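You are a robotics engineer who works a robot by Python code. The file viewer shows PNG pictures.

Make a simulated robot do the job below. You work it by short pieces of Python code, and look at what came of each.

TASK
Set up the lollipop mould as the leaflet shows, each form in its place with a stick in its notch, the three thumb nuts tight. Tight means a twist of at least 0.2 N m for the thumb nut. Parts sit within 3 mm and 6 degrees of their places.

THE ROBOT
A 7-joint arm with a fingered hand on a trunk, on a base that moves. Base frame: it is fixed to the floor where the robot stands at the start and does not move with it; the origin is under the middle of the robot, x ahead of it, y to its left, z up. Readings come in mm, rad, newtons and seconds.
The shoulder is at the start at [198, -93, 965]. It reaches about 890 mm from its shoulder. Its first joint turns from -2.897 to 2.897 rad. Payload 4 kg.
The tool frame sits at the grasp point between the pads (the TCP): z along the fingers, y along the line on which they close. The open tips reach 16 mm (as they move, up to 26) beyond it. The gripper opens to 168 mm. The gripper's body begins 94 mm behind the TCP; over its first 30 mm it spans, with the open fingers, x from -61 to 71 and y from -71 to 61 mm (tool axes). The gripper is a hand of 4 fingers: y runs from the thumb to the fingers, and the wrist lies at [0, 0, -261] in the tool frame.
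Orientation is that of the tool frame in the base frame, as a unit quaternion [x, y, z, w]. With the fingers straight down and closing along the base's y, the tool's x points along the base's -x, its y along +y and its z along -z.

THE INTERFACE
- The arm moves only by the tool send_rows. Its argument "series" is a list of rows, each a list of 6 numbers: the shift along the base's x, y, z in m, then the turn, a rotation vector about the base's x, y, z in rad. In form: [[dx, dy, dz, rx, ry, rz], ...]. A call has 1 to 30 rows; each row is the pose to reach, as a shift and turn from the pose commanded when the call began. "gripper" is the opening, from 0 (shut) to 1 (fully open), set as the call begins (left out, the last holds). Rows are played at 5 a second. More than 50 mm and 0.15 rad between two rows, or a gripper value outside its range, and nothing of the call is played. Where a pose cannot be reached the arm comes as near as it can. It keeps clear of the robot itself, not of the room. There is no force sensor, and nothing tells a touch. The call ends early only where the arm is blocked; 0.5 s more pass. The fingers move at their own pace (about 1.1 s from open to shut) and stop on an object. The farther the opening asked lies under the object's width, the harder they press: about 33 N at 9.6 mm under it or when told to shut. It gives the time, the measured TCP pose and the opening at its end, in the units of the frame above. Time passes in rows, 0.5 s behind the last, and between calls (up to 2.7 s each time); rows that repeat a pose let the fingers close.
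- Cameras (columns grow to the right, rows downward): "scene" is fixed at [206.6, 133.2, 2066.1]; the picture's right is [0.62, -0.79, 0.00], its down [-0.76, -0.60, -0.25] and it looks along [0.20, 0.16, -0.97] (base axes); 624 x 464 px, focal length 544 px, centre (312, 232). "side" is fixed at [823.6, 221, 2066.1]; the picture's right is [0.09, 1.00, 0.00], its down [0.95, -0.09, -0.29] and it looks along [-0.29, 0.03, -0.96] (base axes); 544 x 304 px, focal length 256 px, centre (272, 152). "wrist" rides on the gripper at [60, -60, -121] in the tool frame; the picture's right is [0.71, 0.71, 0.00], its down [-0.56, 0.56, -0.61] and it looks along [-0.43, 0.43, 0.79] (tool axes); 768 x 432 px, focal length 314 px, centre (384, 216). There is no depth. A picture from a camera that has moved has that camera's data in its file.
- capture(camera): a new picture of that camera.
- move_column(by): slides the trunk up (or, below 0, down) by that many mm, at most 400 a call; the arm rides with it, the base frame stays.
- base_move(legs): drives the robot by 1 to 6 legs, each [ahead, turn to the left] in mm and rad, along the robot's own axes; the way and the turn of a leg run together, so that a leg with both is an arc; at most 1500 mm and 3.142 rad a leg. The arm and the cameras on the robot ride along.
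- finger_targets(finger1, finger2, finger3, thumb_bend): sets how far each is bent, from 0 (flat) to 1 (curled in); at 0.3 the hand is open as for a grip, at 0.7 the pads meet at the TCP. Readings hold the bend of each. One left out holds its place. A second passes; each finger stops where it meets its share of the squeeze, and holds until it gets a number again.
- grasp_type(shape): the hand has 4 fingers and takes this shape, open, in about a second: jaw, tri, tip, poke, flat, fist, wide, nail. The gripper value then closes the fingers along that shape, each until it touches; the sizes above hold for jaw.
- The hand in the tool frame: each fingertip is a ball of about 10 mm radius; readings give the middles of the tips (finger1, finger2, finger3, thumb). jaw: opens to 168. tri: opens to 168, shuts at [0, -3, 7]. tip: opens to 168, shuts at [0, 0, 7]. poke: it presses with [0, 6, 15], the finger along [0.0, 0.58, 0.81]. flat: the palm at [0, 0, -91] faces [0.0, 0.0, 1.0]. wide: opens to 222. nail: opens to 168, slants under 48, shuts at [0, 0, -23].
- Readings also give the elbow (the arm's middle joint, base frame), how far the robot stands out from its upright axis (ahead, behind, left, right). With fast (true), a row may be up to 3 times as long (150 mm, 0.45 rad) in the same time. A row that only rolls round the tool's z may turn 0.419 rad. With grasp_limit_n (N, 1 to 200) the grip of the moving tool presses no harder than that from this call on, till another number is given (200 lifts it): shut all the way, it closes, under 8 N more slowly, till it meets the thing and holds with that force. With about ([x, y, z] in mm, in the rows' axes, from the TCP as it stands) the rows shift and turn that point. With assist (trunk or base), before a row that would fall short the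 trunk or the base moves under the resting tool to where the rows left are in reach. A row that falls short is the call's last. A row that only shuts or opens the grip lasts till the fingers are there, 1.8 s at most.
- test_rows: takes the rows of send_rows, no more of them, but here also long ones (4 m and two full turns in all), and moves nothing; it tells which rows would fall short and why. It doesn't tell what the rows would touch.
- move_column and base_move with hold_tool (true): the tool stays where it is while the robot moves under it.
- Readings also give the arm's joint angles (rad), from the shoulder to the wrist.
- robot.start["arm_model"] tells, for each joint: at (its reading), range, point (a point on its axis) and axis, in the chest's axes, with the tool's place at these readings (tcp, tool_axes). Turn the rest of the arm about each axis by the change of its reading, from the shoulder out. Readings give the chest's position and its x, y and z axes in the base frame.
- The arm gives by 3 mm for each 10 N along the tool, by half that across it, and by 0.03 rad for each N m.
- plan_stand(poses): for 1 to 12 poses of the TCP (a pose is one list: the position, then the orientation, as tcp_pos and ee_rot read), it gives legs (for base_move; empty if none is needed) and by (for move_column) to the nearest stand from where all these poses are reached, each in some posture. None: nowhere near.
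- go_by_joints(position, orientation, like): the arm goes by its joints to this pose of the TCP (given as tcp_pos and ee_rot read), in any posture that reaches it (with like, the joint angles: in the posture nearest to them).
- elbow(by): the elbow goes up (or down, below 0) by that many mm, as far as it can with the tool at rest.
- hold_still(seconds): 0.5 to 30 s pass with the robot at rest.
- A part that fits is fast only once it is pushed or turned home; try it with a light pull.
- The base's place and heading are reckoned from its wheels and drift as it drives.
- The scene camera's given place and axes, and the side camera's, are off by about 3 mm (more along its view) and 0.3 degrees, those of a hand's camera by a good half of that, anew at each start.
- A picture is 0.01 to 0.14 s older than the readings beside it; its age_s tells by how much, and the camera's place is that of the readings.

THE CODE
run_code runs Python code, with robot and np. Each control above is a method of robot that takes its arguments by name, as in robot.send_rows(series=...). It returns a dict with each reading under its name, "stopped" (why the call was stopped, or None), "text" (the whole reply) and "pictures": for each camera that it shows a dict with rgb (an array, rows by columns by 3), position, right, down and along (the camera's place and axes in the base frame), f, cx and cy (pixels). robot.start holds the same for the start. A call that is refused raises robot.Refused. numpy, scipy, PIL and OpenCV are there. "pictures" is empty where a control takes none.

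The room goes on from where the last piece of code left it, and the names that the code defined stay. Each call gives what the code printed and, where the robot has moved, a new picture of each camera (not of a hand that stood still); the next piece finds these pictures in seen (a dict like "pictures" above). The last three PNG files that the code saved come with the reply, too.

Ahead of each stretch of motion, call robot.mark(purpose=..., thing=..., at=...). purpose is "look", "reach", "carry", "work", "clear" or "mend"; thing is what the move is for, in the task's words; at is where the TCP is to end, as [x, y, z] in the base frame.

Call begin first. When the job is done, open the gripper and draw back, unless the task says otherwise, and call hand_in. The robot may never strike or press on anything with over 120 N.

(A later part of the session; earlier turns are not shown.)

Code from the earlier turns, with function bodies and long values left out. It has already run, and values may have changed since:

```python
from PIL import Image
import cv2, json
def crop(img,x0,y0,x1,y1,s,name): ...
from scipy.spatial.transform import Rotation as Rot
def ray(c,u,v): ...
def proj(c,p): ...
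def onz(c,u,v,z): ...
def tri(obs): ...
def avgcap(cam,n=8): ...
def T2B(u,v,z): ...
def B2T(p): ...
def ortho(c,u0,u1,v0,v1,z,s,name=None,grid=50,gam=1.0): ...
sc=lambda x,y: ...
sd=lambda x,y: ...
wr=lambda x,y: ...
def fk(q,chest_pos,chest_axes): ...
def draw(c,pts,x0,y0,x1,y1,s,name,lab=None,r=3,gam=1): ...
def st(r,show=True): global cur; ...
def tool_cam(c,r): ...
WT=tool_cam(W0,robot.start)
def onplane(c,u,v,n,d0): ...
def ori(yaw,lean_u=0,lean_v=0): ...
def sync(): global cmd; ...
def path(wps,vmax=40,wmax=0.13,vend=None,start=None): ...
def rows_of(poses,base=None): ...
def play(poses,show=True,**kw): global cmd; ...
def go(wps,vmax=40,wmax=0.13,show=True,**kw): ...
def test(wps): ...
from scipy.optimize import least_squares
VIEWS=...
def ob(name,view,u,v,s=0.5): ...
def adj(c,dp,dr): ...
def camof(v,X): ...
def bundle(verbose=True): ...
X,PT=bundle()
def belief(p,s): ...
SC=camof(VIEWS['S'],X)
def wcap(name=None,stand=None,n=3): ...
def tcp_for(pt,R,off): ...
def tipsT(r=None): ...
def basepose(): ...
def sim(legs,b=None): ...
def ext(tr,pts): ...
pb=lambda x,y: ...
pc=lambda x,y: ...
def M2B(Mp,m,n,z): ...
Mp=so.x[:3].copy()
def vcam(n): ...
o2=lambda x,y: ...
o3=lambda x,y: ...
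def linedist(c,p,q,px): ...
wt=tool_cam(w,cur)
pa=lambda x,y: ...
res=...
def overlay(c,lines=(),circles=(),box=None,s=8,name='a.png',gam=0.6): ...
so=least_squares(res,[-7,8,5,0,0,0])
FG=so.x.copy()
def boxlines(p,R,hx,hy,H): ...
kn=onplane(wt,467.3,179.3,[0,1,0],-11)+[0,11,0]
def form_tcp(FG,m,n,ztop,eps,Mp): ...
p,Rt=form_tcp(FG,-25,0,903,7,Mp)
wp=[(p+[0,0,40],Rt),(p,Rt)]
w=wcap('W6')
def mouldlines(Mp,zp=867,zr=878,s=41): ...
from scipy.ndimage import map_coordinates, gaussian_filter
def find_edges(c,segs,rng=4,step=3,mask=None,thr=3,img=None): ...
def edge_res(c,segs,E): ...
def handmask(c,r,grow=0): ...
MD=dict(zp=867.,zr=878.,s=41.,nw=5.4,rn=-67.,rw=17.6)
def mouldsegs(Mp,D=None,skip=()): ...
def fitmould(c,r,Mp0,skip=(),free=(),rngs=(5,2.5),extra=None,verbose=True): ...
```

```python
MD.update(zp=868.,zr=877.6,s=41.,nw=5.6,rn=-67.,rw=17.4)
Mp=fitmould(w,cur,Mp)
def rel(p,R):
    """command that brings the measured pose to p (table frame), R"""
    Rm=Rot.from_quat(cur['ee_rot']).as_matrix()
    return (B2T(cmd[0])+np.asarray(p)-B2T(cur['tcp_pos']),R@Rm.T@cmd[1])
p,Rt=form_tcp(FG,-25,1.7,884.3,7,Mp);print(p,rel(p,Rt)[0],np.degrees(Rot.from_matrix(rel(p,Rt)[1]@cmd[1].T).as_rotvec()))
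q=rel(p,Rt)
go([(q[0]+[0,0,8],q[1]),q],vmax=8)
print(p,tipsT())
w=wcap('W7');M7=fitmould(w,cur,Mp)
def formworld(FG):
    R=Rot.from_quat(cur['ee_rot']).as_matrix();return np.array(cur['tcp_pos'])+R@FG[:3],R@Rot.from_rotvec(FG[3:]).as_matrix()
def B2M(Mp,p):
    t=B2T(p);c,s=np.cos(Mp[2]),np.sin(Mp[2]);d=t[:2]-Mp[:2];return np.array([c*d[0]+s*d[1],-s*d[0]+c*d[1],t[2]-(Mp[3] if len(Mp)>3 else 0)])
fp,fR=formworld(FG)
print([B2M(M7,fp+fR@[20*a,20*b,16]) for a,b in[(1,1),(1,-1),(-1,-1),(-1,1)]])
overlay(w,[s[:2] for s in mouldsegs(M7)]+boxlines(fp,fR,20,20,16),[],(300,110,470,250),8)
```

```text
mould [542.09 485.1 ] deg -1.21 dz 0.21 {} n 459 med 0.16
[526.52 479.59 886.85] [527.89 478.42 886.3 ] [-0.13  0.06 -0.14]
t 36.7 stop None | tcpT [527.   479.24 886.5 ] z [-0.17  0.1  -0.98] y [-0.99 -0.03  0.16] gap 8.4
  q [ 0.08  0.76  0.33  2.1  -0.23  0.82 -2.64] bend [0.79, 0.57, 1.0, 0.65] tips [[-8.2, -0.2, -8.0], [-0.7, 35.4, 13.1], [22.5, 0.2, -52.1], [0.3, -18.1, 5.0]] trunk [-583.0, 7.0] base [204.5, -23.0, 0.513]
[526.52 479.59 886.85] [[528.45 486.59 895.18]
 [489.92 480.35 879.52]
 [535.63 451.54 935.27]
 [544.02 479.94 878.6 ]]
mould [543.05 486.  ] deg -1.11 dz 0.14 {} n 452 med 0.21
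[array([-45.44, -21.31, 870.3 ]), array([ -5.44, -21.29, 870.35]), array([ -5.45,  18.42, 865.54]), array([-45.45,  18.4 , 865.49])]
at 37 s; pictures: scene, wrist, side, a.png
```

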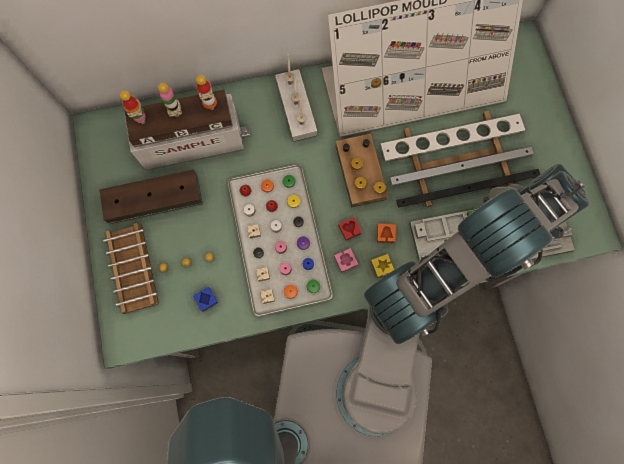

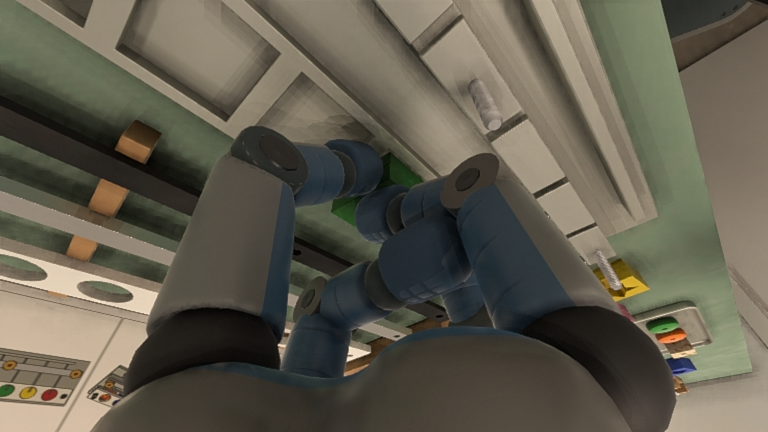

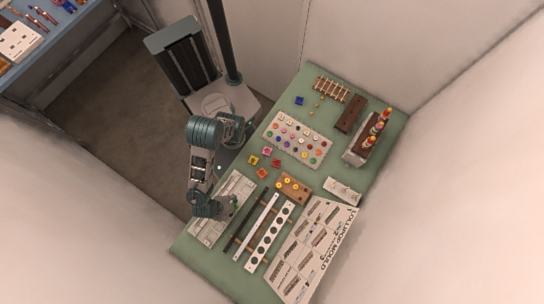

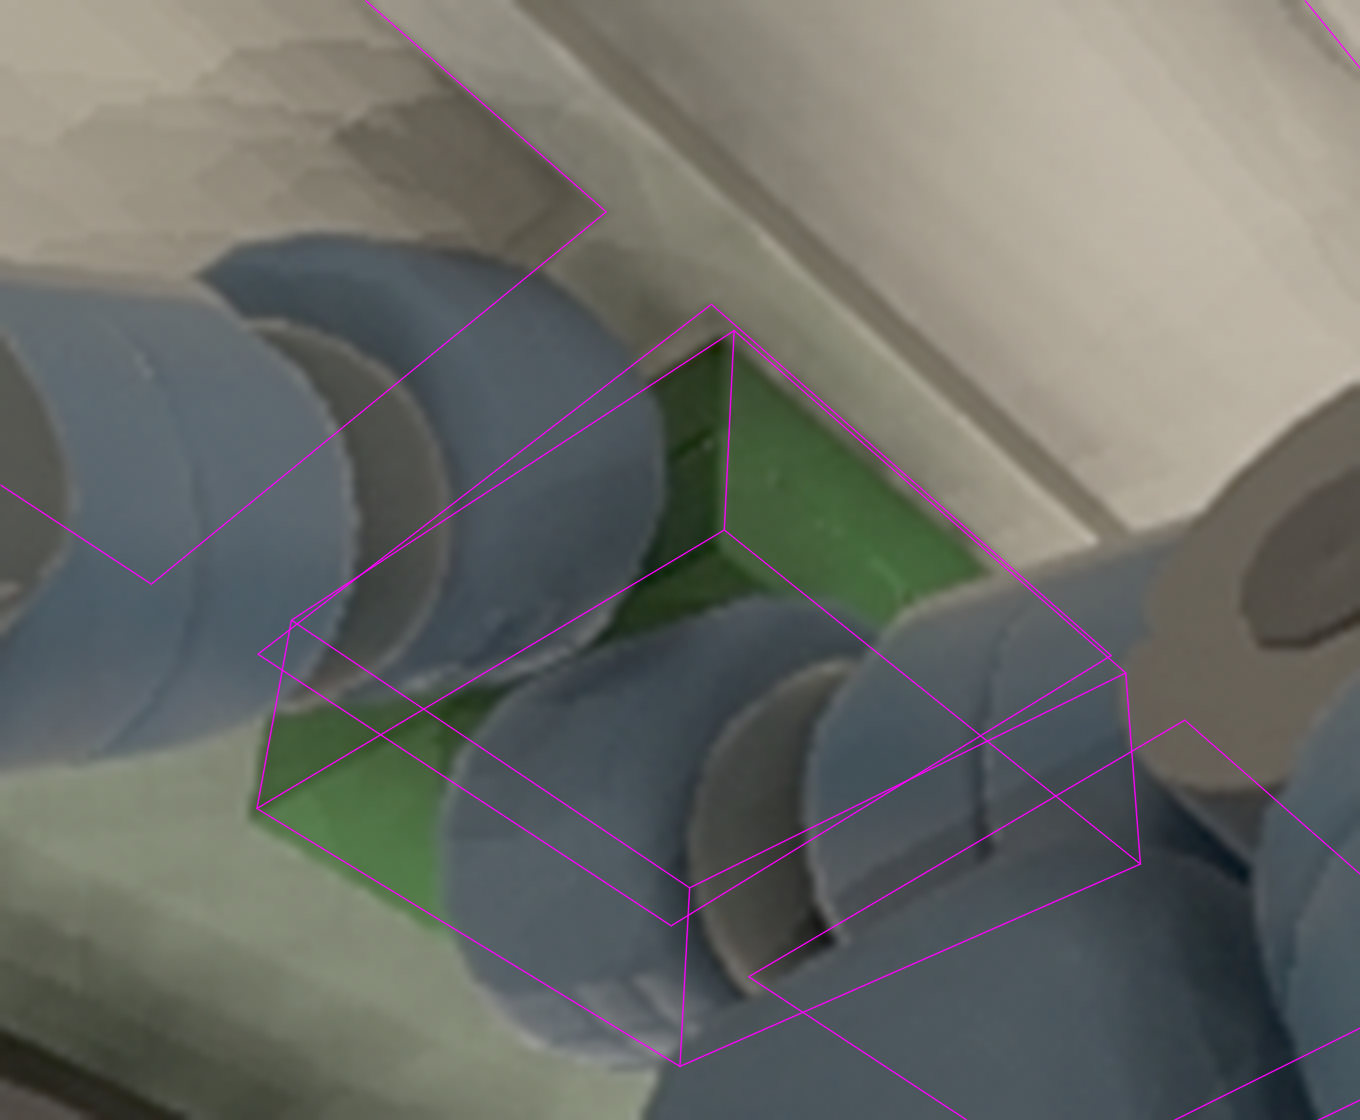

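```python
def camR(c): return np.stack([c['right'],c['down'],c['along']],1)
for n,v in VIEWS.items():
    if 'r' in v: t=tool_cam(vcam(n),v['r']);print(n,t['position'],np.degrees(Rot.from_matrix(camR(t)@camR(wt).T).as_rotvec()),np.linalg.norm(v['r']['ee_rot']))
def tool_from_cam(c):
    R=camR(c)@np.linalg.inv(camR(wt));R=Rot.from_matrix(R).as_matrix();return c['position']-R@wt['position'],R
def formworld(FG,c):
    p,R=tool_from_cam(c);return p+R@FG[:3],R@Rot.from_rotvec(FG[3:]).as_matrix()
for n,M in(('W6',Mp),('W7',M7)):
    fp,fR=formworld(FG,vcam(n));print(n,B2M(M,tool_from_cam(vcam(n))[0]),[B2M(M,fp+fR@[20*a,20*b,16]) for a,b in[(1,1),(1,-1),(-1,-1),(-1,1)]])
print(w['position'],cur['tcp_pos'],cur['ee_rot'])
overlay(w,[s[:2] for s in mouldsegs(M7)]+boxlines(fp,fR,20,20,16),[],(300,110,470,250),8)
```

```text
W2 [  61.19  -59.97 -121.91] [-0.02  0.16  0.01] 1.0002829599668286
W3 [  61.75  -61.63 -122.18] [-0.1   0.17  0.19] 1.0000489987995589
W4 [  61.23  -59.53 -120.34] [-0.08  0.15  0.14] 0.9998094818514176
W5 [  61.31  -61.29 -121.06] [0. 0. 0.] 0.9996674447034873
W6 [  61.99  -61.69 -120.61] [-0.13  0.11  0.09] 1.0000589982596026
W7 [  60.88  -61.95 -122.15] [-0.07 -0.03  0.  ] 0.9999614992588465
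W6 [-15.81  -7.15 905.34] [array([-45.38, -21.44, 889.43]), array([ -5.38, -21.39, 889.31]), array([ -5.45,  18.31, 884.44]), array([-45.45,  18.26, 884.56])]
W7 [-15.24  -6.66 887.5 ] [array([-44.77, -20.9 , 871.48]), array([ -4.77, -20.88, 871.47]), array([ -4.79,  18.83, 866.68]), array([-44.79,  18.81, 866.68])]
[728.99 -75.12 989.78] [711.6, 32.1, 886.5] [-0.431, 0.897, 0.097, 0.012]
at 37 s; pictures: a.png
```

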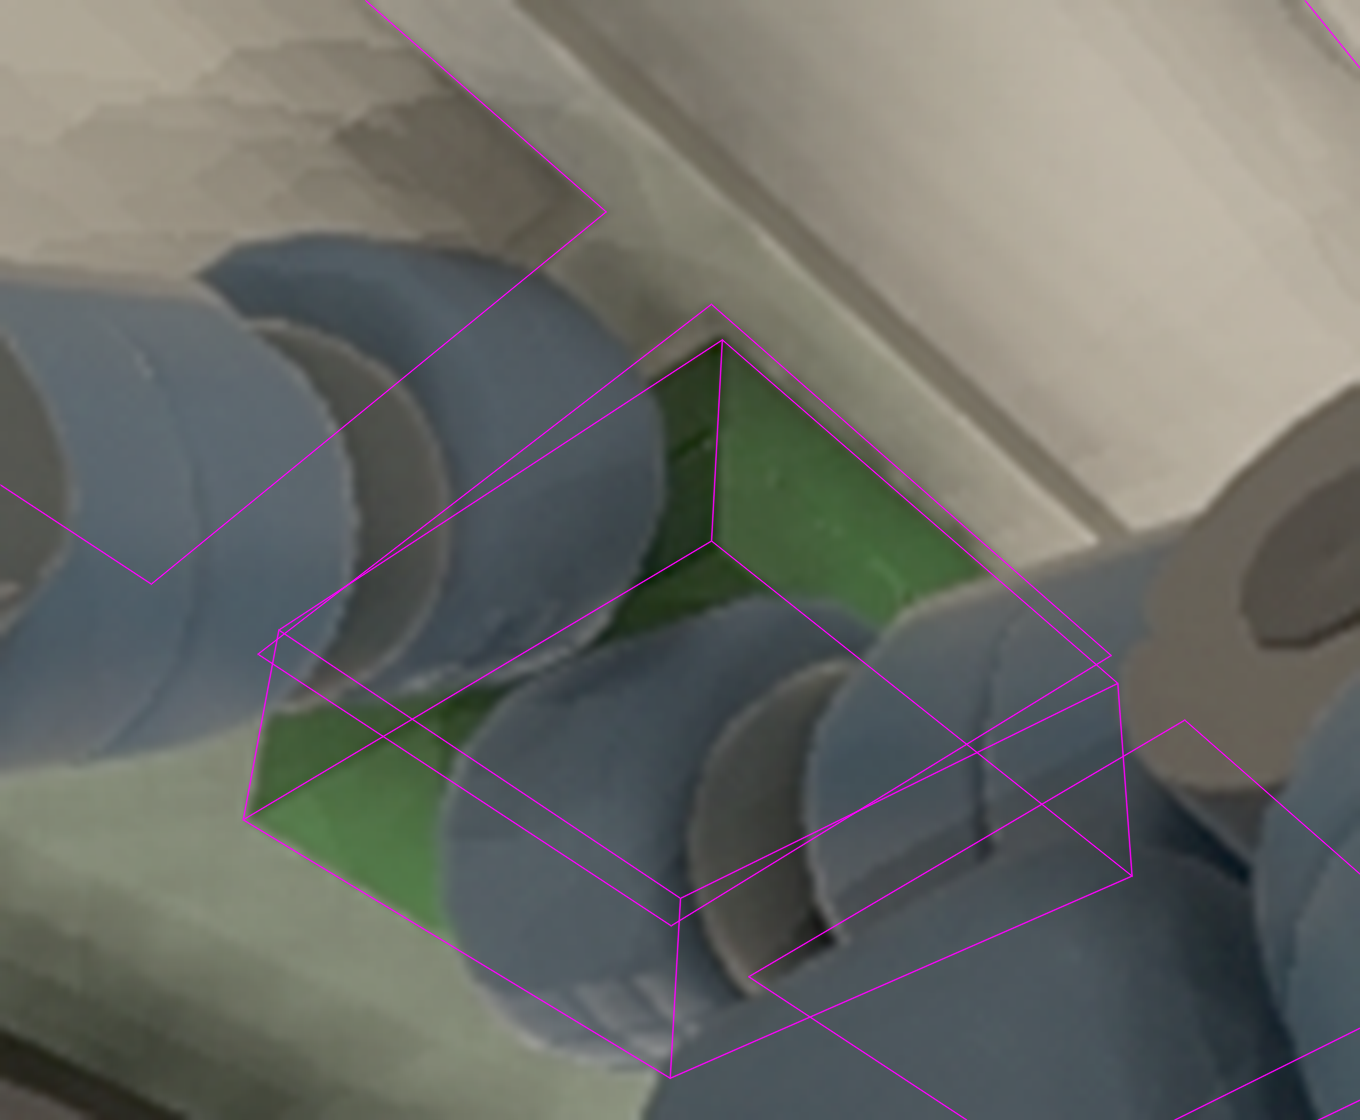

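```python
def dM(dm,dn,dz):
    c,s=np.cos(Mp[2]),np.sin(Mp[2]);return np.array([c*dm-s*dn,s*dm+c*dn,dz])
def here(): return B2T(cmd[0])
go([(here()+dM(-0.2,1.3,-1.8),cmd[1])],vmax=5)
w=wcap('W8');M8=fitmould(w,cur,Mp);fp,fR=formworld(FG,w);print(B2M(M8,tool_from_cam(w)[0]),[B2M(M8,fp+fR@[20*a,20*b,16]) for a,b in[(1,1),(1,-1),(-1,-1),(-1,1)]])
overlay(w,[s[:2] for s in mouldsegs(M8)]+boxlines(fp,fR,20,20,16),[],(300,110,470,250),6)
robot.mark(purpose='clear',thing='green form',at=T2B(*(here()+[0,0,60])).round().tolist())
st(robot.finger_targets(finger2=0.51,thumb_bend=0.57))
w=wcap('W9');M9=fitmould(w,cur,Mp)
overlay(w,[s[:2] for s in mouldsegs(M9)]+boxlines(M2B(M9,-25,0,880+M9[3]),ori(180+np.degrees(M9[2])),20,20,16),[],(300,110,470,250),6,'b.png')
```

```text
t 37.5 stop None | tcpT [523.42 479.65 890.1 ] z [-0.16  0.1  -0.98] y [-0.99 -0.03  0.16] gap 14.8
  q [ 0.08  0.76  0.32  2.1  -0.23  0.82 -2.64] bend [0.8, 0.59, 1.0, 0.64] tips [[-7.6, -0.4, -9.1], [0.1, 30.6, 12.3], [22.5, 0.2, -52.1], [0.3, -24.3, 6.8]] trunk [-583.0, 7.0] base [204.4, -23.0, 0.513]
mould [542.3  485.07] deg -1.21 dz 0.20 {} n 422 med 0.18
[-18.25  -6.47 889.98] [array([-47.7 , -20.88, 873.96]), array([ -7.7 , -20.71, 874.04]), array([ -7.86,  18.98, 869.08]), array([-47.86,  18.81, 869.  ])]
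t 38.7 stop None | tcpT [528.82 479.72 888.7 ] z [-0.15  0.1  -0.98] y [-0.99 -0.03  0.15] gap 31.6
  q [ 0.08  0.76  0.33  2.1  -0.22  0.81 -2.64] bend [0.8, 0.51, 1.0, 0.56] tips [[-7.6, -0.4, -9.1], [-0.7, 47.0, 10.8], [22.5, 0.2, -52.1], [0.2, -43.9, 7.7]] trunk [-583.0, 7.0] base [204.5, -23.0, 0.513]
mould [542.48 485.7 ] deg -1.00 dz 0.60 {} n 456 med 0.22
at 39 s; pictures: scene, wrist, side, a.png, b.png
```

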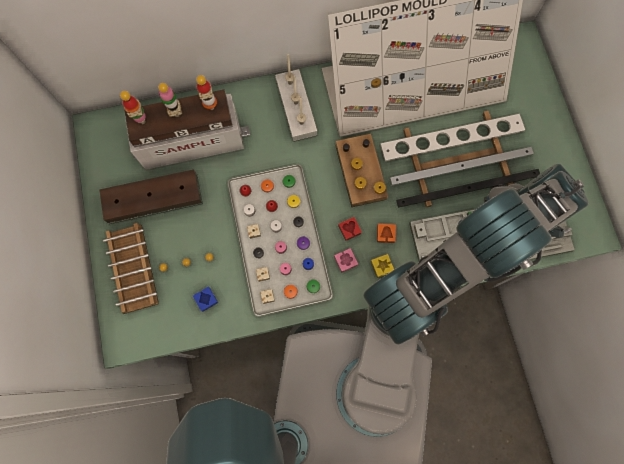

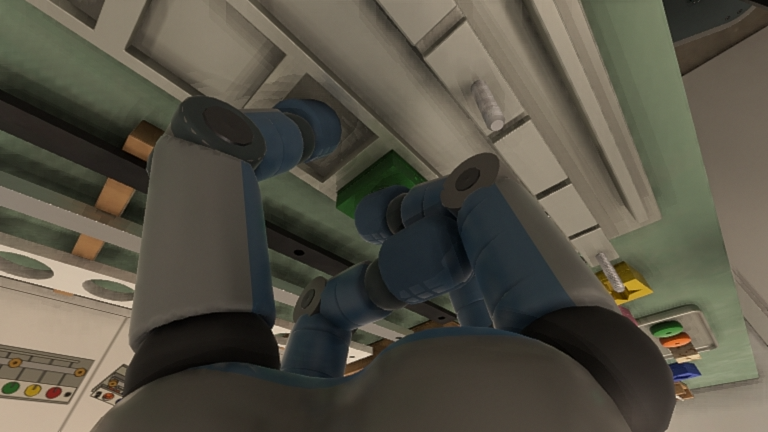

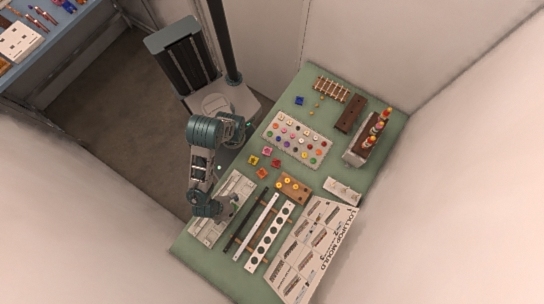

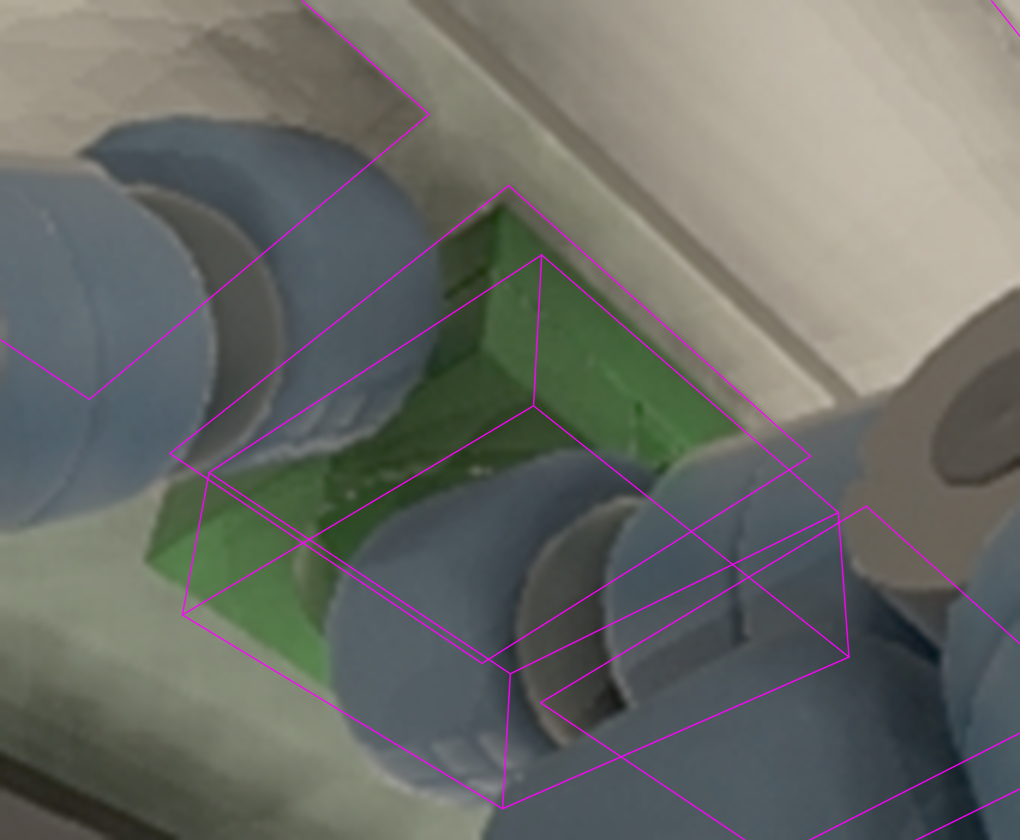

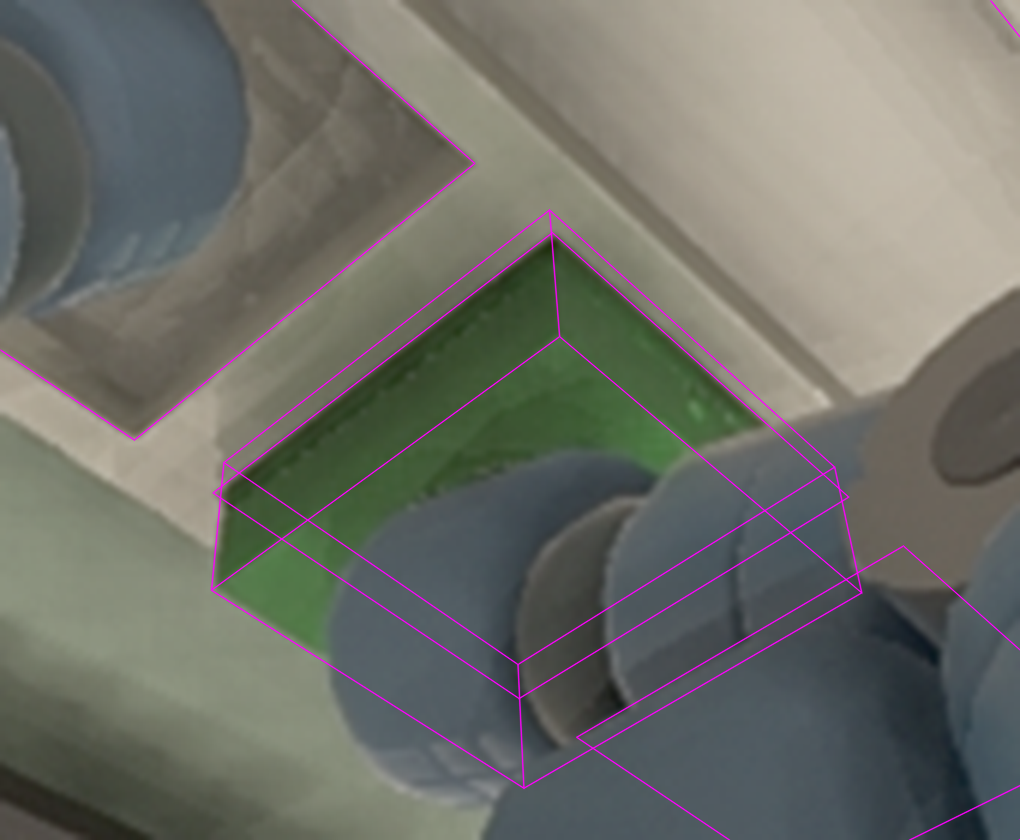

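```python
MB=np.array([542.6,485.4,np.radians(-1.16),0.3]);Mp=MB.copy()
h=here()
robot.mark(purpose='clear',thing='green form',at=T2B(400,490,1010).round().tolist())
go([(h+[2,-2,45],cmd[1]),((480,485,990),ori(160)),((375,500,1010),ori(115))],vmax=40,wmax=0.145)
robot.mark(purpose='reach',thing='orange form',at=T2B(306,502,872).round().tolist())
st(robot.grasp_type(shape='tip'))
w=wcap('W10')
ortho(w,100,700,330,760,866,2.5,'a.png',grid=50)
```

```text
t 41.4 stop None | tcpT [ 373.57  500.3  1010.6 ] z [ 0.01  0.   -1.  ] y [-0.42  0.91  0.  ] gap 34.3
  q [-0.44  0.94 -0.22  2.24  0.    1.12 -1.3 ] bend [0.8, 0.51, 1.0, 0.56] tips [[-7.6, -0.4, -9.1], [-0.5, 49.5, 6.1], [22.5, 0.2, -52.1], [0.2, -44.6, 9.2]] trunk [-583.0, 7.0] base [204.5, -23.0, 0.513]
t 42.3 stop None | tcpT [ 374.07  500.32 1010.5 ] z [ 0.01  0.   -1.  ] y [-0.42  0.91 -0.  ] gap 165.9
  q [-0.44  0.94 -0.22  2.23  0.    1.12 -1.31] bend [0.11, 0.31, 0.16, 0.29] tips [[118.0, -0.4, -7.0], [-0.6, 92.5, 7.5], [-112.3, -0.3, -3.0], [-0.2, -92.3, 7.5]] trunk [-583.0, 7.0] base [204.5, -23.0, 0.513]
at 42 s; pictures: scene, wrist, side, a.png
```

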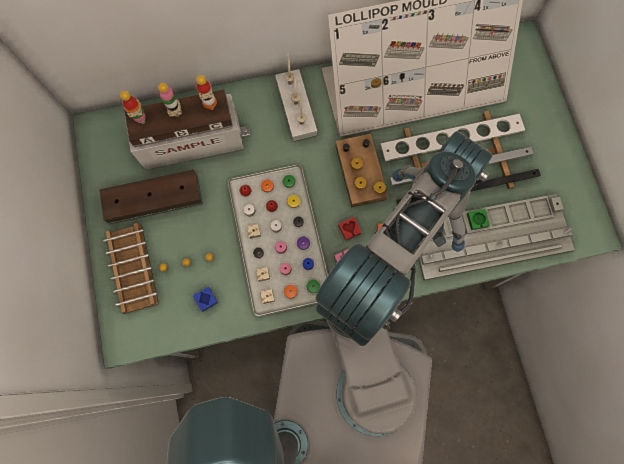

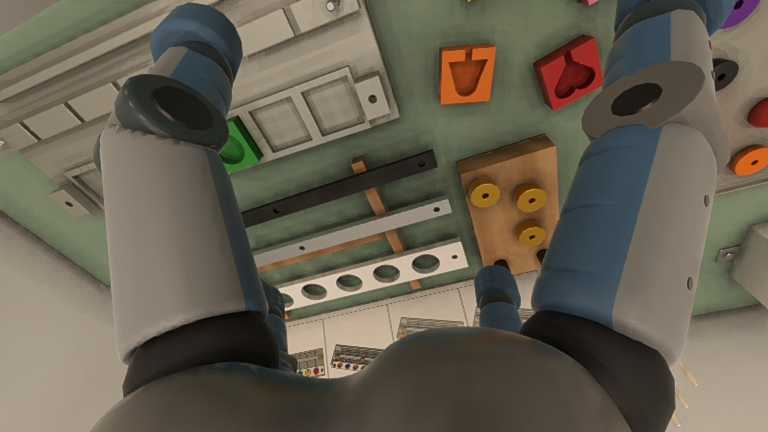

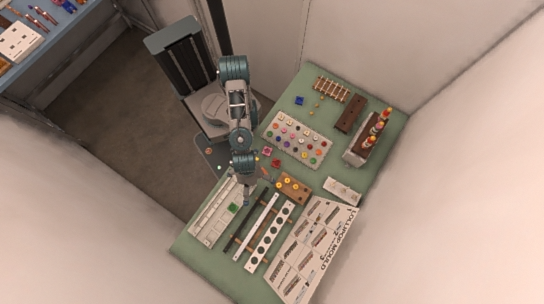

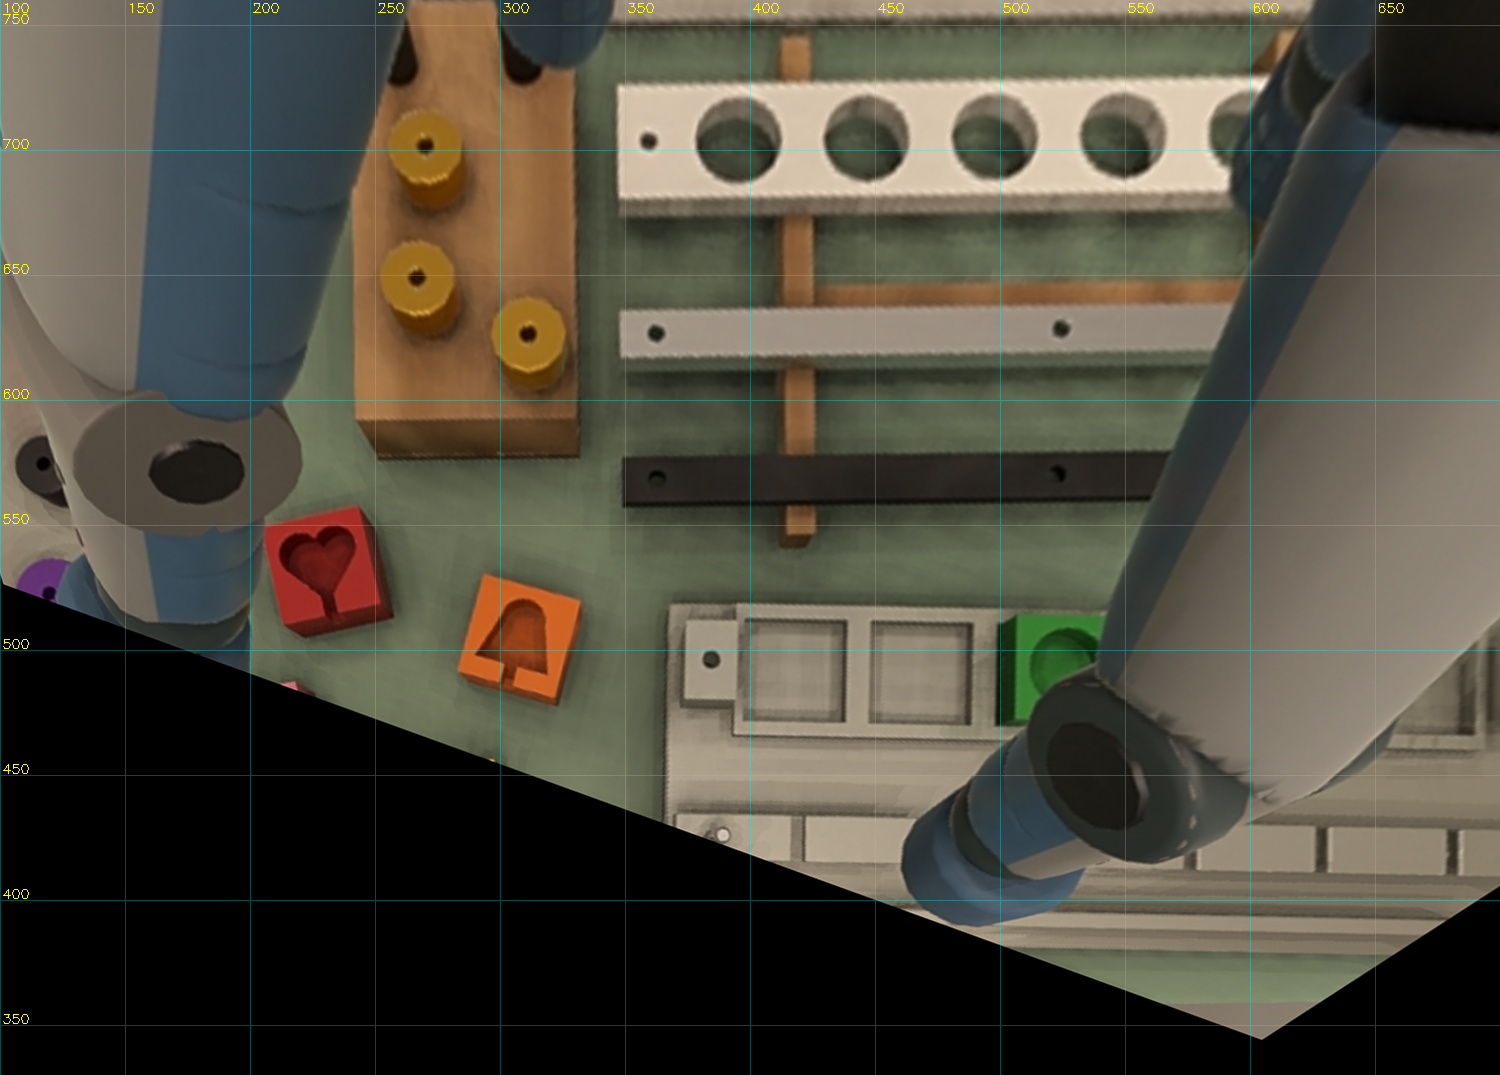

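```python
def chroma(c,col):
    a=cv2.GaussianBlur(c['rgb'].astype(np.float32),(0,0),0.4)+4;n=a/np.linalg.norm(a,axis=2,keepdims=True)
    col=np.array(col,float)+4;col/=np.linalg.norm(col)
    return np.degrees(np.arccos(np.clip(n@col,-1,1)))*5
def boxsegs(c,p,R,hx,hy,H,vis=None):
    Q=lambda a,b,t:p+R@np.array([hx*a,hy*b,t*H]);cen=Q(0,0,.5)
    d=R.T@(c['position']-p)
    fv=vis or {('x',1):d[0]>hx,('x',-1):d[0]<-hx,('y',1):d[1]>hy,('y',-1):d[1]<-hy,('z',0):d[2]<0,('z',1):d[2]>H}
    E=[]
    for t in(0,1):
        for a in(1,-1): E+=[(Q(a,-1,t),Q(a,1,t),('x',a),('z',t)),(Q(-1,a,t),Q(1,a,t),('y',a),('z',t))]
    for a in(1,-1):
        for b in(1,-1): E.append((Q(a,b,0),Q(a,b,1),('x',a),('y',b)))
    sil=[(a,b,cen,1) for a,b,f,g in E if fv[f]!=fv[g]];cre=[(a,b,cen,0) for a,b,f,g in E if fv[f] and fv[g]]
    return sil,cre,fv
def fitbox(c,pose,x0,col,dims=(20,20,16),mask=None,rngs=(6,3,2),prior=None,step=2):
    x=np.array(x0,float);ch=chroma(c,col)
    for rg in rngs:
        sil,cre,fv=boxsegs(c,*pose(x),*dims)
        E1=find_edges(c,sil,rg,step,mask,thr=6,img=ch);E2=find_edges(c,cre,min(rg,2.5),step,mask,thr=3) if rg<4 else []
        def res(y):
            s,k,_=boxsegs(c,*pose(y),*dims,vis=fv)
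            return np.r_[edge_res(c,s,E1),edge_res(c,k,E2) if E2 else [],prior(y) if prior else []]
        so=least_squares(res,x,loss='cauchy',f_scale=0.5);x=so.x
    return x,len(E1),len(E2),np.median(np.abs(so.fun)).round(2)
# form frame: x toward the notch, z down. angle a = direction of the notch in the table frame
def formpose(x,z=866): return T2B(x[0],x[1],x[3] if len(x)>3 else z),ori(x[2]-90)
def colat(c,p,r=1):
    u,v=proj(c,p).astype(int);return np.median(c['rgb'][v-r:v+r+1,u-r:u+r+1].reshape(-1,3),0)
FO={'orange':[308,504,-105],'red':[229,531,-79]}
COL={}
for k,x in FO.items():
    p,R=formpose(x);COL[k]=colat(w,p+R@[-16,16,0]);
    r=fitbox(w,formpose,x,COL[k],mask=handmask(w,cur));print(k,COL[k],r, fitbox(w,formpose,list(x)+[866],COL[k],mask=handmask(w,cur)));FO[k]=r[0]
overlay(w,sum([boxlines(*formpose(x),20,20,16) for x in FO.values()],[]),[],(420,20,620,130),7)
M10=fitmould(w,cur,MB,skip=(3,))
ortho(SC,150,350,390,570,866,6,'b.png',grid=10)
ortho(SC,-200,-50,380,560,866,6,'c.png',grid=10,gam=0.6)
```

```text
orange [203.  97.  34.] (array([ 307.6 ,  505.61, -105.63]), 106, 51, np.float64(0.33)) (array([ 308.33,  504.11, -105.33,  872.21]), 108, 52, np.float64(0.13))
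red [166.  45.  38.] (array([228.4 , 533.82, -77.32]), 111, 53, np.float64(0.11)) (array([228.73, 533.5 , -77.33, 866.81]), 111, 52, np.float64(0.09))
mould [542.48 488.66] deg -1.22 dz -0.12 {} n 259 med 0.09
at 42 s; pictures: a.png, b.png, c.png
```

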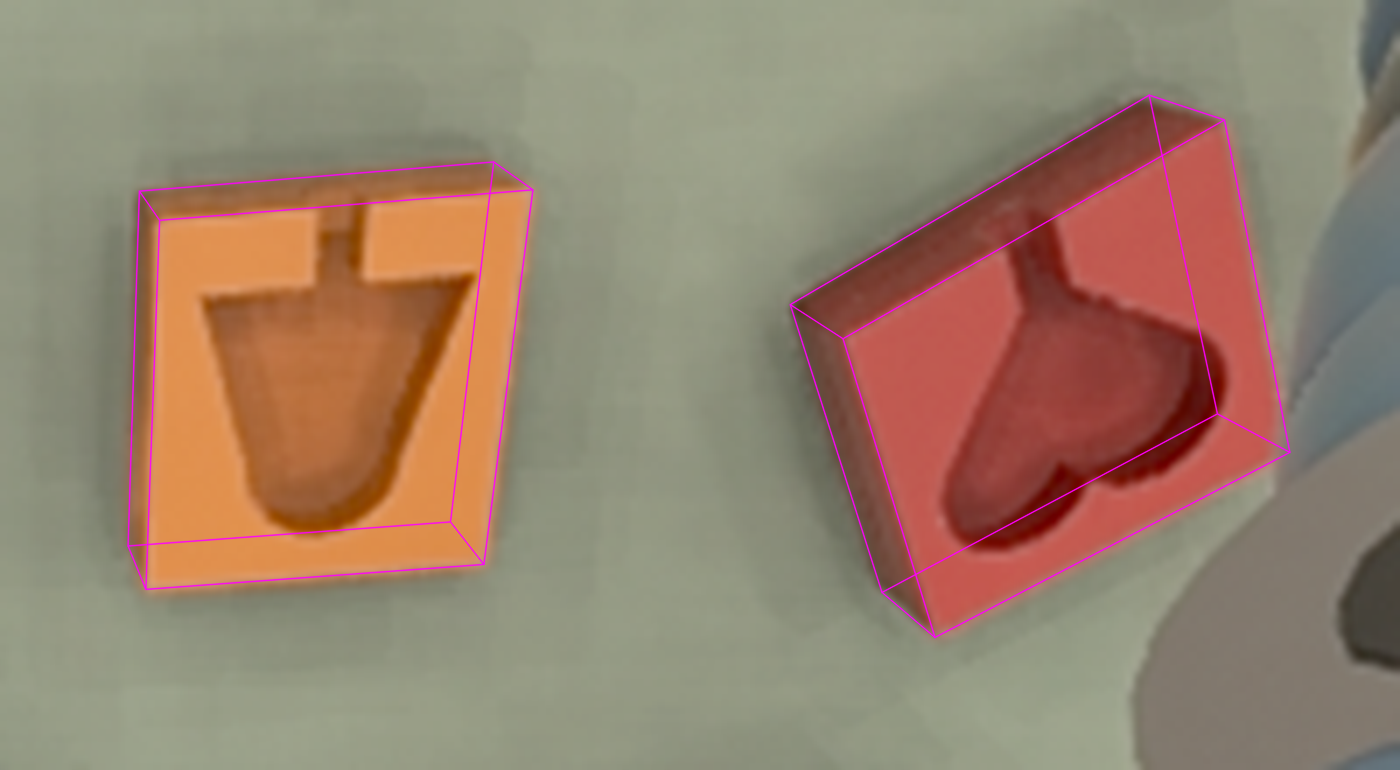

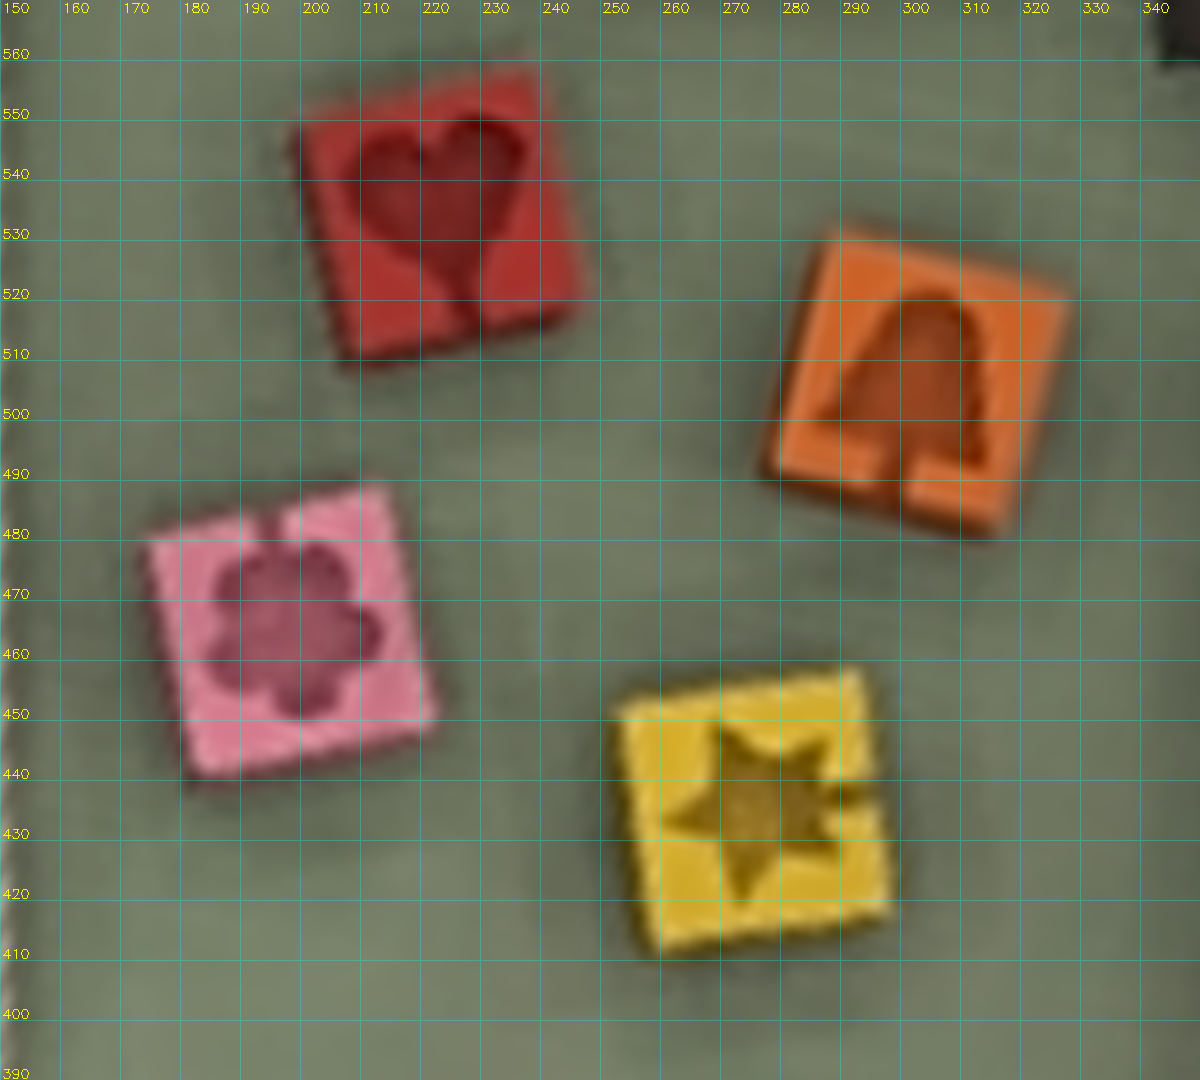

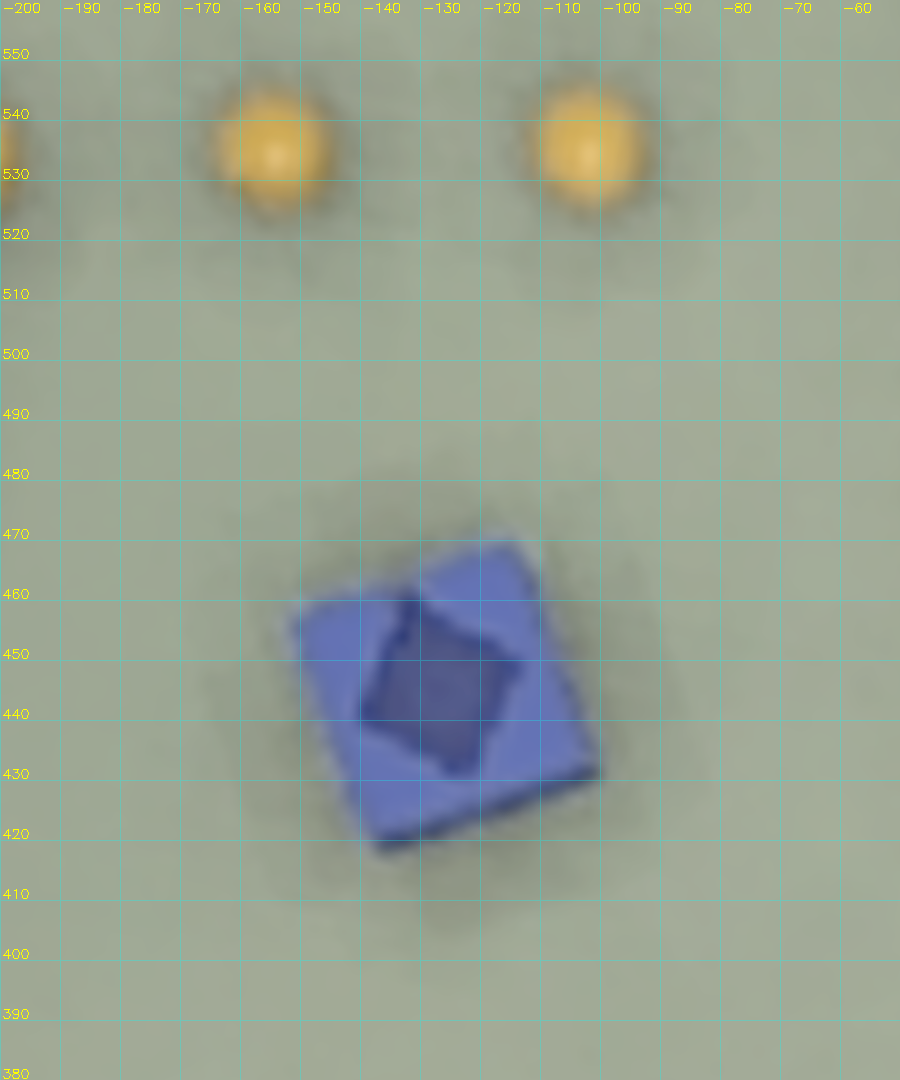

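```python
CAL={}
def addcal(n,skip=(),extra=None):
    c=vcam(n);r=VIEWS[n].get('r',robot.start);M=fitmould(c,r,MB,skip,rngs=(7,4,2.5),extra=extra)
    CAL[n]=(skip,find_edges(c,mouldsegs(M,None,skip),2,mask=handmask(c,r) if extra is None else handmask(c,r)|extra),M)
for n,sk in(('W5',()),('W6',()),('W7',(3,)),('W9',(3,)),('W10',(3,))): addcal(n,sk)
def calib(free=()):
    names=list(CAL)
    def res(x):
        r=[x[:6]/[1.7,1.7,1.7,3,3,3]];D={**MD,**dict(zip(free,x[10+6*len(names):]))}
        for i,n in enumerate(names):
            v=VIEWS[n];e=x[10+6*i:16+6*i];c=adj(v['cam'],v['R']@x[:3]+e[:3],v['R']@x[3:6]/1000+e[3:]/1000)
            sk,E,_=CAL[n];d=edge_res(c,mouldsegs([x[6],x[7],x[8]/1000,x[9]],D,sk),E)
            r+=[np.sign(d)*np.sqrt(np.log1p((d/0.3)**2))*0.45,e/[0.45,0.45,0.45,1.5,1.5,1.5]]
        return np.concatenate(r)
    so=least_squares(res,np.r_[X['he'],MB[0],MB[1],MB[2]*1000,MB[3],np.zeros(6*len(names)),[MD[k] for k in free]])
    sd=np.sqrt(np.diag(np.linalg.inv(so.jac.T@so.jac)))
    print('he',so.x[:6],'+-',sd[:6]);print('M',so.x[6:10],'+-',sd[6:10],dict(zip(free,so.x[10+6*len(names):].round(2))))
    print(so.x[10:10+6*len(names)].reshape(-1,6))
    return so.x
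xc=calib(('zr','nw','rn','rw','s'))
```

```text
mould [542.99 485.17] deg -1.14 dz -0.15 {} n 390 med 0.07
mould [542.09 485.11] deg -1.21 dz 0.21 {} n 459 med 0.16
mould [543.05 486.  ] deg -1.11 dz 0.14 {} n 440 med 0.2
mould [542.49 485.71] deg -1.00 dz 0.58 {} n 421 med 0.23
mould [542.48 488.66] deg -1.22 dz -0.12 {} n 259 med 0.09
he [-1.78 -2.13 -0.3  -3.34 -0.09  2.65] +- [0.64 0.74 1.59 0.91 1.38 2.69]
M [544.43 487.33 -22.7    0.65] +- [0.63 0.56 2.76 1.6 ] {'zr': np.float64(877.58), 'nw': np.float64(5.76), 'rn': np.float64(-66.85), 'rw': np.float64(17.44), 's': np.float64(40.98)}
[[ 0.13  0.32  0.18  0.61 -0.28  0.26]
 [ 0.71  0.03  0.05  0.25 -0.42  0.79]
 [-0.53 -0.03  0.21  0.22  1.19 -0.4 ]
 [-0.19 -0.16 -0.25  0.05  0.54 -2.47]
 [-0.12 -0.16 -0.2  -0.35  0.63  1.3 ]]
at 42 s; pictures: none, as the robot has not moved
```

```python
X['he']=xc[:6].copy();MB=np.array([xc[6],xc[7],xc[8]/1000,xc[9]]);Mp=MB.copy();MD.update(nw=5.7,rn=-66.9)
w=vcam('W10')
for k in FO: FO[k]=fitbox(w,formpose,FO[k],COL[k],mask=handmask(w,cur))[0]
print(FO)
x=FO['orange'];Ro=ori(x[2]+180)
go([((x[0]+10,x[1],950),Ro),((x[0],x[1],905),Ro)],vmax=38,wmax=0.145,gripper=0.34)
print(B2T(cmd[0]));print(tipsT())
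w=wcap('W11')
r=fitbox(w,formpose,x,COL['orange'],mask=handmask(w,cur));print(r,fitbox(w,formpose,list(x)+[866],COL['orange'],mask=handmask(w,cur)))
overlay(w,boxlines(*formpose(r[0]),20,20,16),[],(280,80,500,260),5)
```

```text
{'orange': array([ 309.9 ,  505.41, -105.83]), 'red': array([230.48, 534.04, -77.39])}
t 44.4 stop None | tcpT [309.81 506.49 906.2 ] z [-0. -0. -1.] y [ 0.28  0.96 -0.  ] gap 55.8
  q [-0.73  1.13  0.01  2.42  0.    0.71 -0.49] bend [0.06, 0.58, 0.05, 0.57] tips [[122.4, 0.1, -12.2], [0.5, 35.5, 5.5], [-122.8, 0.2, -12.5], [0.4, -35.1, 5.9]] trunk [-583.0, 7.0] base [204.5, -23.0, 0.513]
[309.9  505.41 905.  ]
[[192.19 540.34 918.5 ]
 [319.1  540.75 900.6 ]
 [427.93 472.88 918.6 ]
 [299.75 472.85 900.4 ]]
(array([ 317.47,  504.5 , -105.42]), 51, 7, np.float64(0.24)) (array([ 321.77,  493.41, -106.7 ,  884.34]), 21, 7, np.float64(0.12))
at 44 s; pictures: scene, wrist, side, a.png
```

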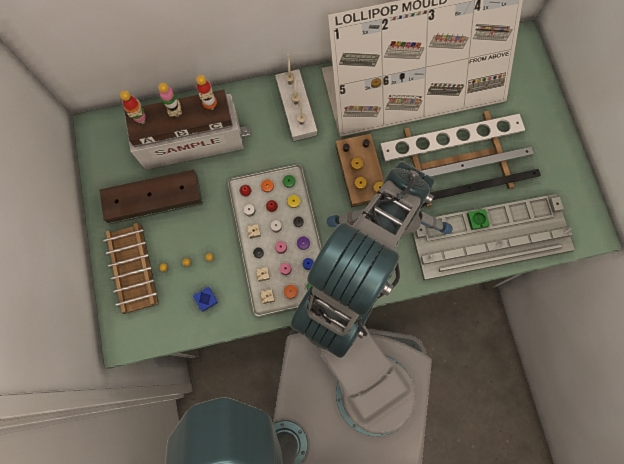

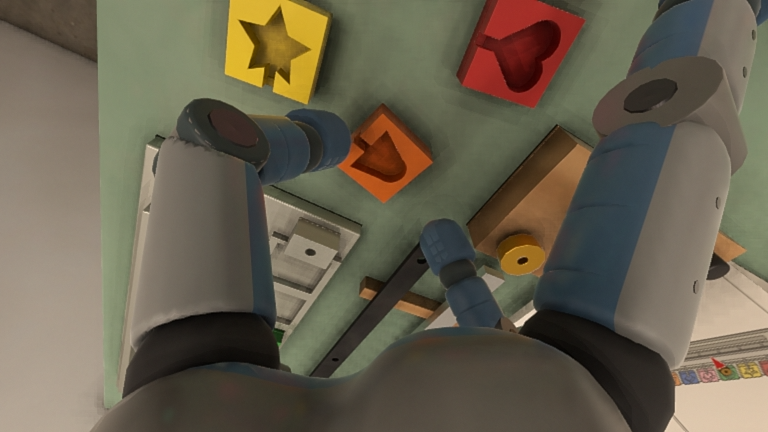

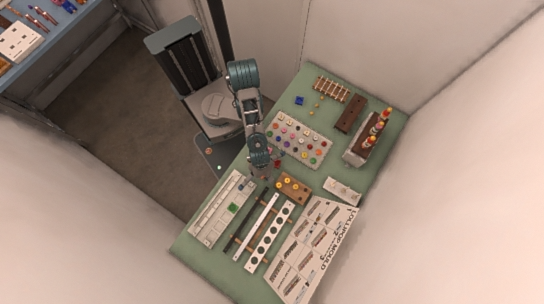

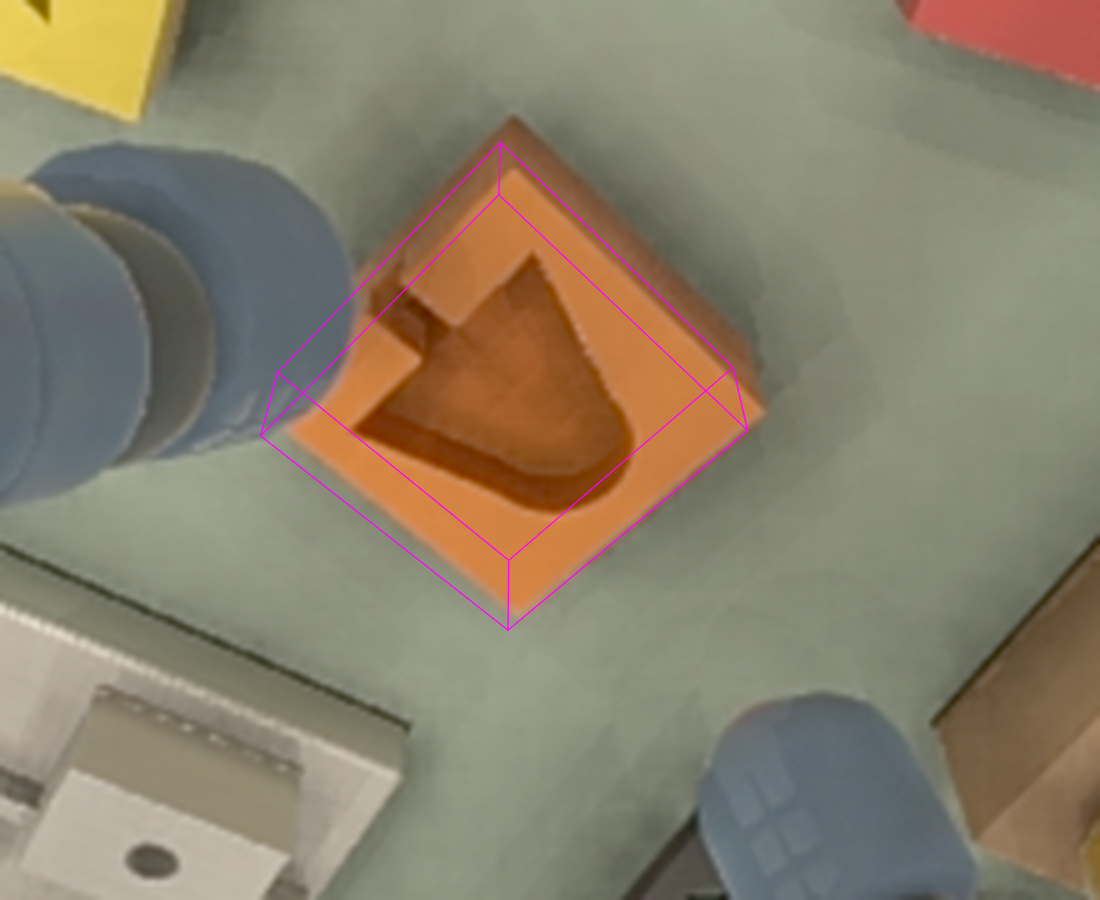

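```python
def blobfit(c,x0,col,thr=55,mask=None):
    ch=chroma(c,col);m=(ch<thr).astype(np.uint8)
    best=None
    for du in np.arange(-10,10.1,1):
        for dv in np.arange(-10,10.1,1):
            x=np.array([x0[0]+du,x0[1]+dv,x0[2]]);P8=proj(c,np.array(sum(boxlines(*formpose(x),20,20,16)[:2],[])))
            k=np.zeros_like(m);cv2.fillConvexPoly(k,cv2.convexHull(np.round((P8-.5)*8).astype(np.int32)),1,shift=3)
            s=(m[k>0]).sum()
            if best is None or s>best[0]: best=(s,x)
    return best[1]
def seeform(c,r,k,x0):
    x=blobfit(c,x0,COL[k]);o=fitbox(c,formpose,x,COL[k],mask=handmask(c,r,-3),rngs=(4,2.5,2));print(k,x,o);return o[0]
xo=seeform(w,cur,'orange',FO['orange'])
xr=seeform(w,cur,'red',FO['red'])
COL['yellow']=colat(w,formpose([281,433,8])[0]+ori(8-90)@[-15,15,0]);print(COL['yellow'])
xy=seeform(w,cur,'yellow',[281,433,8])
overlay(w,sum([boxlines(*formpose(x),20,20,16) for x in (xo,xr,xy)],[])+[s[:2] for s in mouldsegs(MB)],[],(200,0,600,330),3.6)
Image.fromarray(np.clip(chroma(w,COL['orange'])*2,0,255).astype(np.uint8)[80:260,280:500]).resize((1100,900)).save('b.png')
```

```text
orange [ 314.9   504.41 -105.83] (array([ 314.35,  505.46, -105.82]), 88, 37, np.float64(0.25))
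red [234.48 533.04 -77.39] (array([234.78, 533.07, -77.35]), 140, 43, np.float64(0.32))
[63. 55. 46.]
yellow [277. 443.   8.] (array([277.4 , 442.92,  11.5 ]), 16, 7, np.float64(0.46))
at 44 s; pictures: a.png, b.png
```

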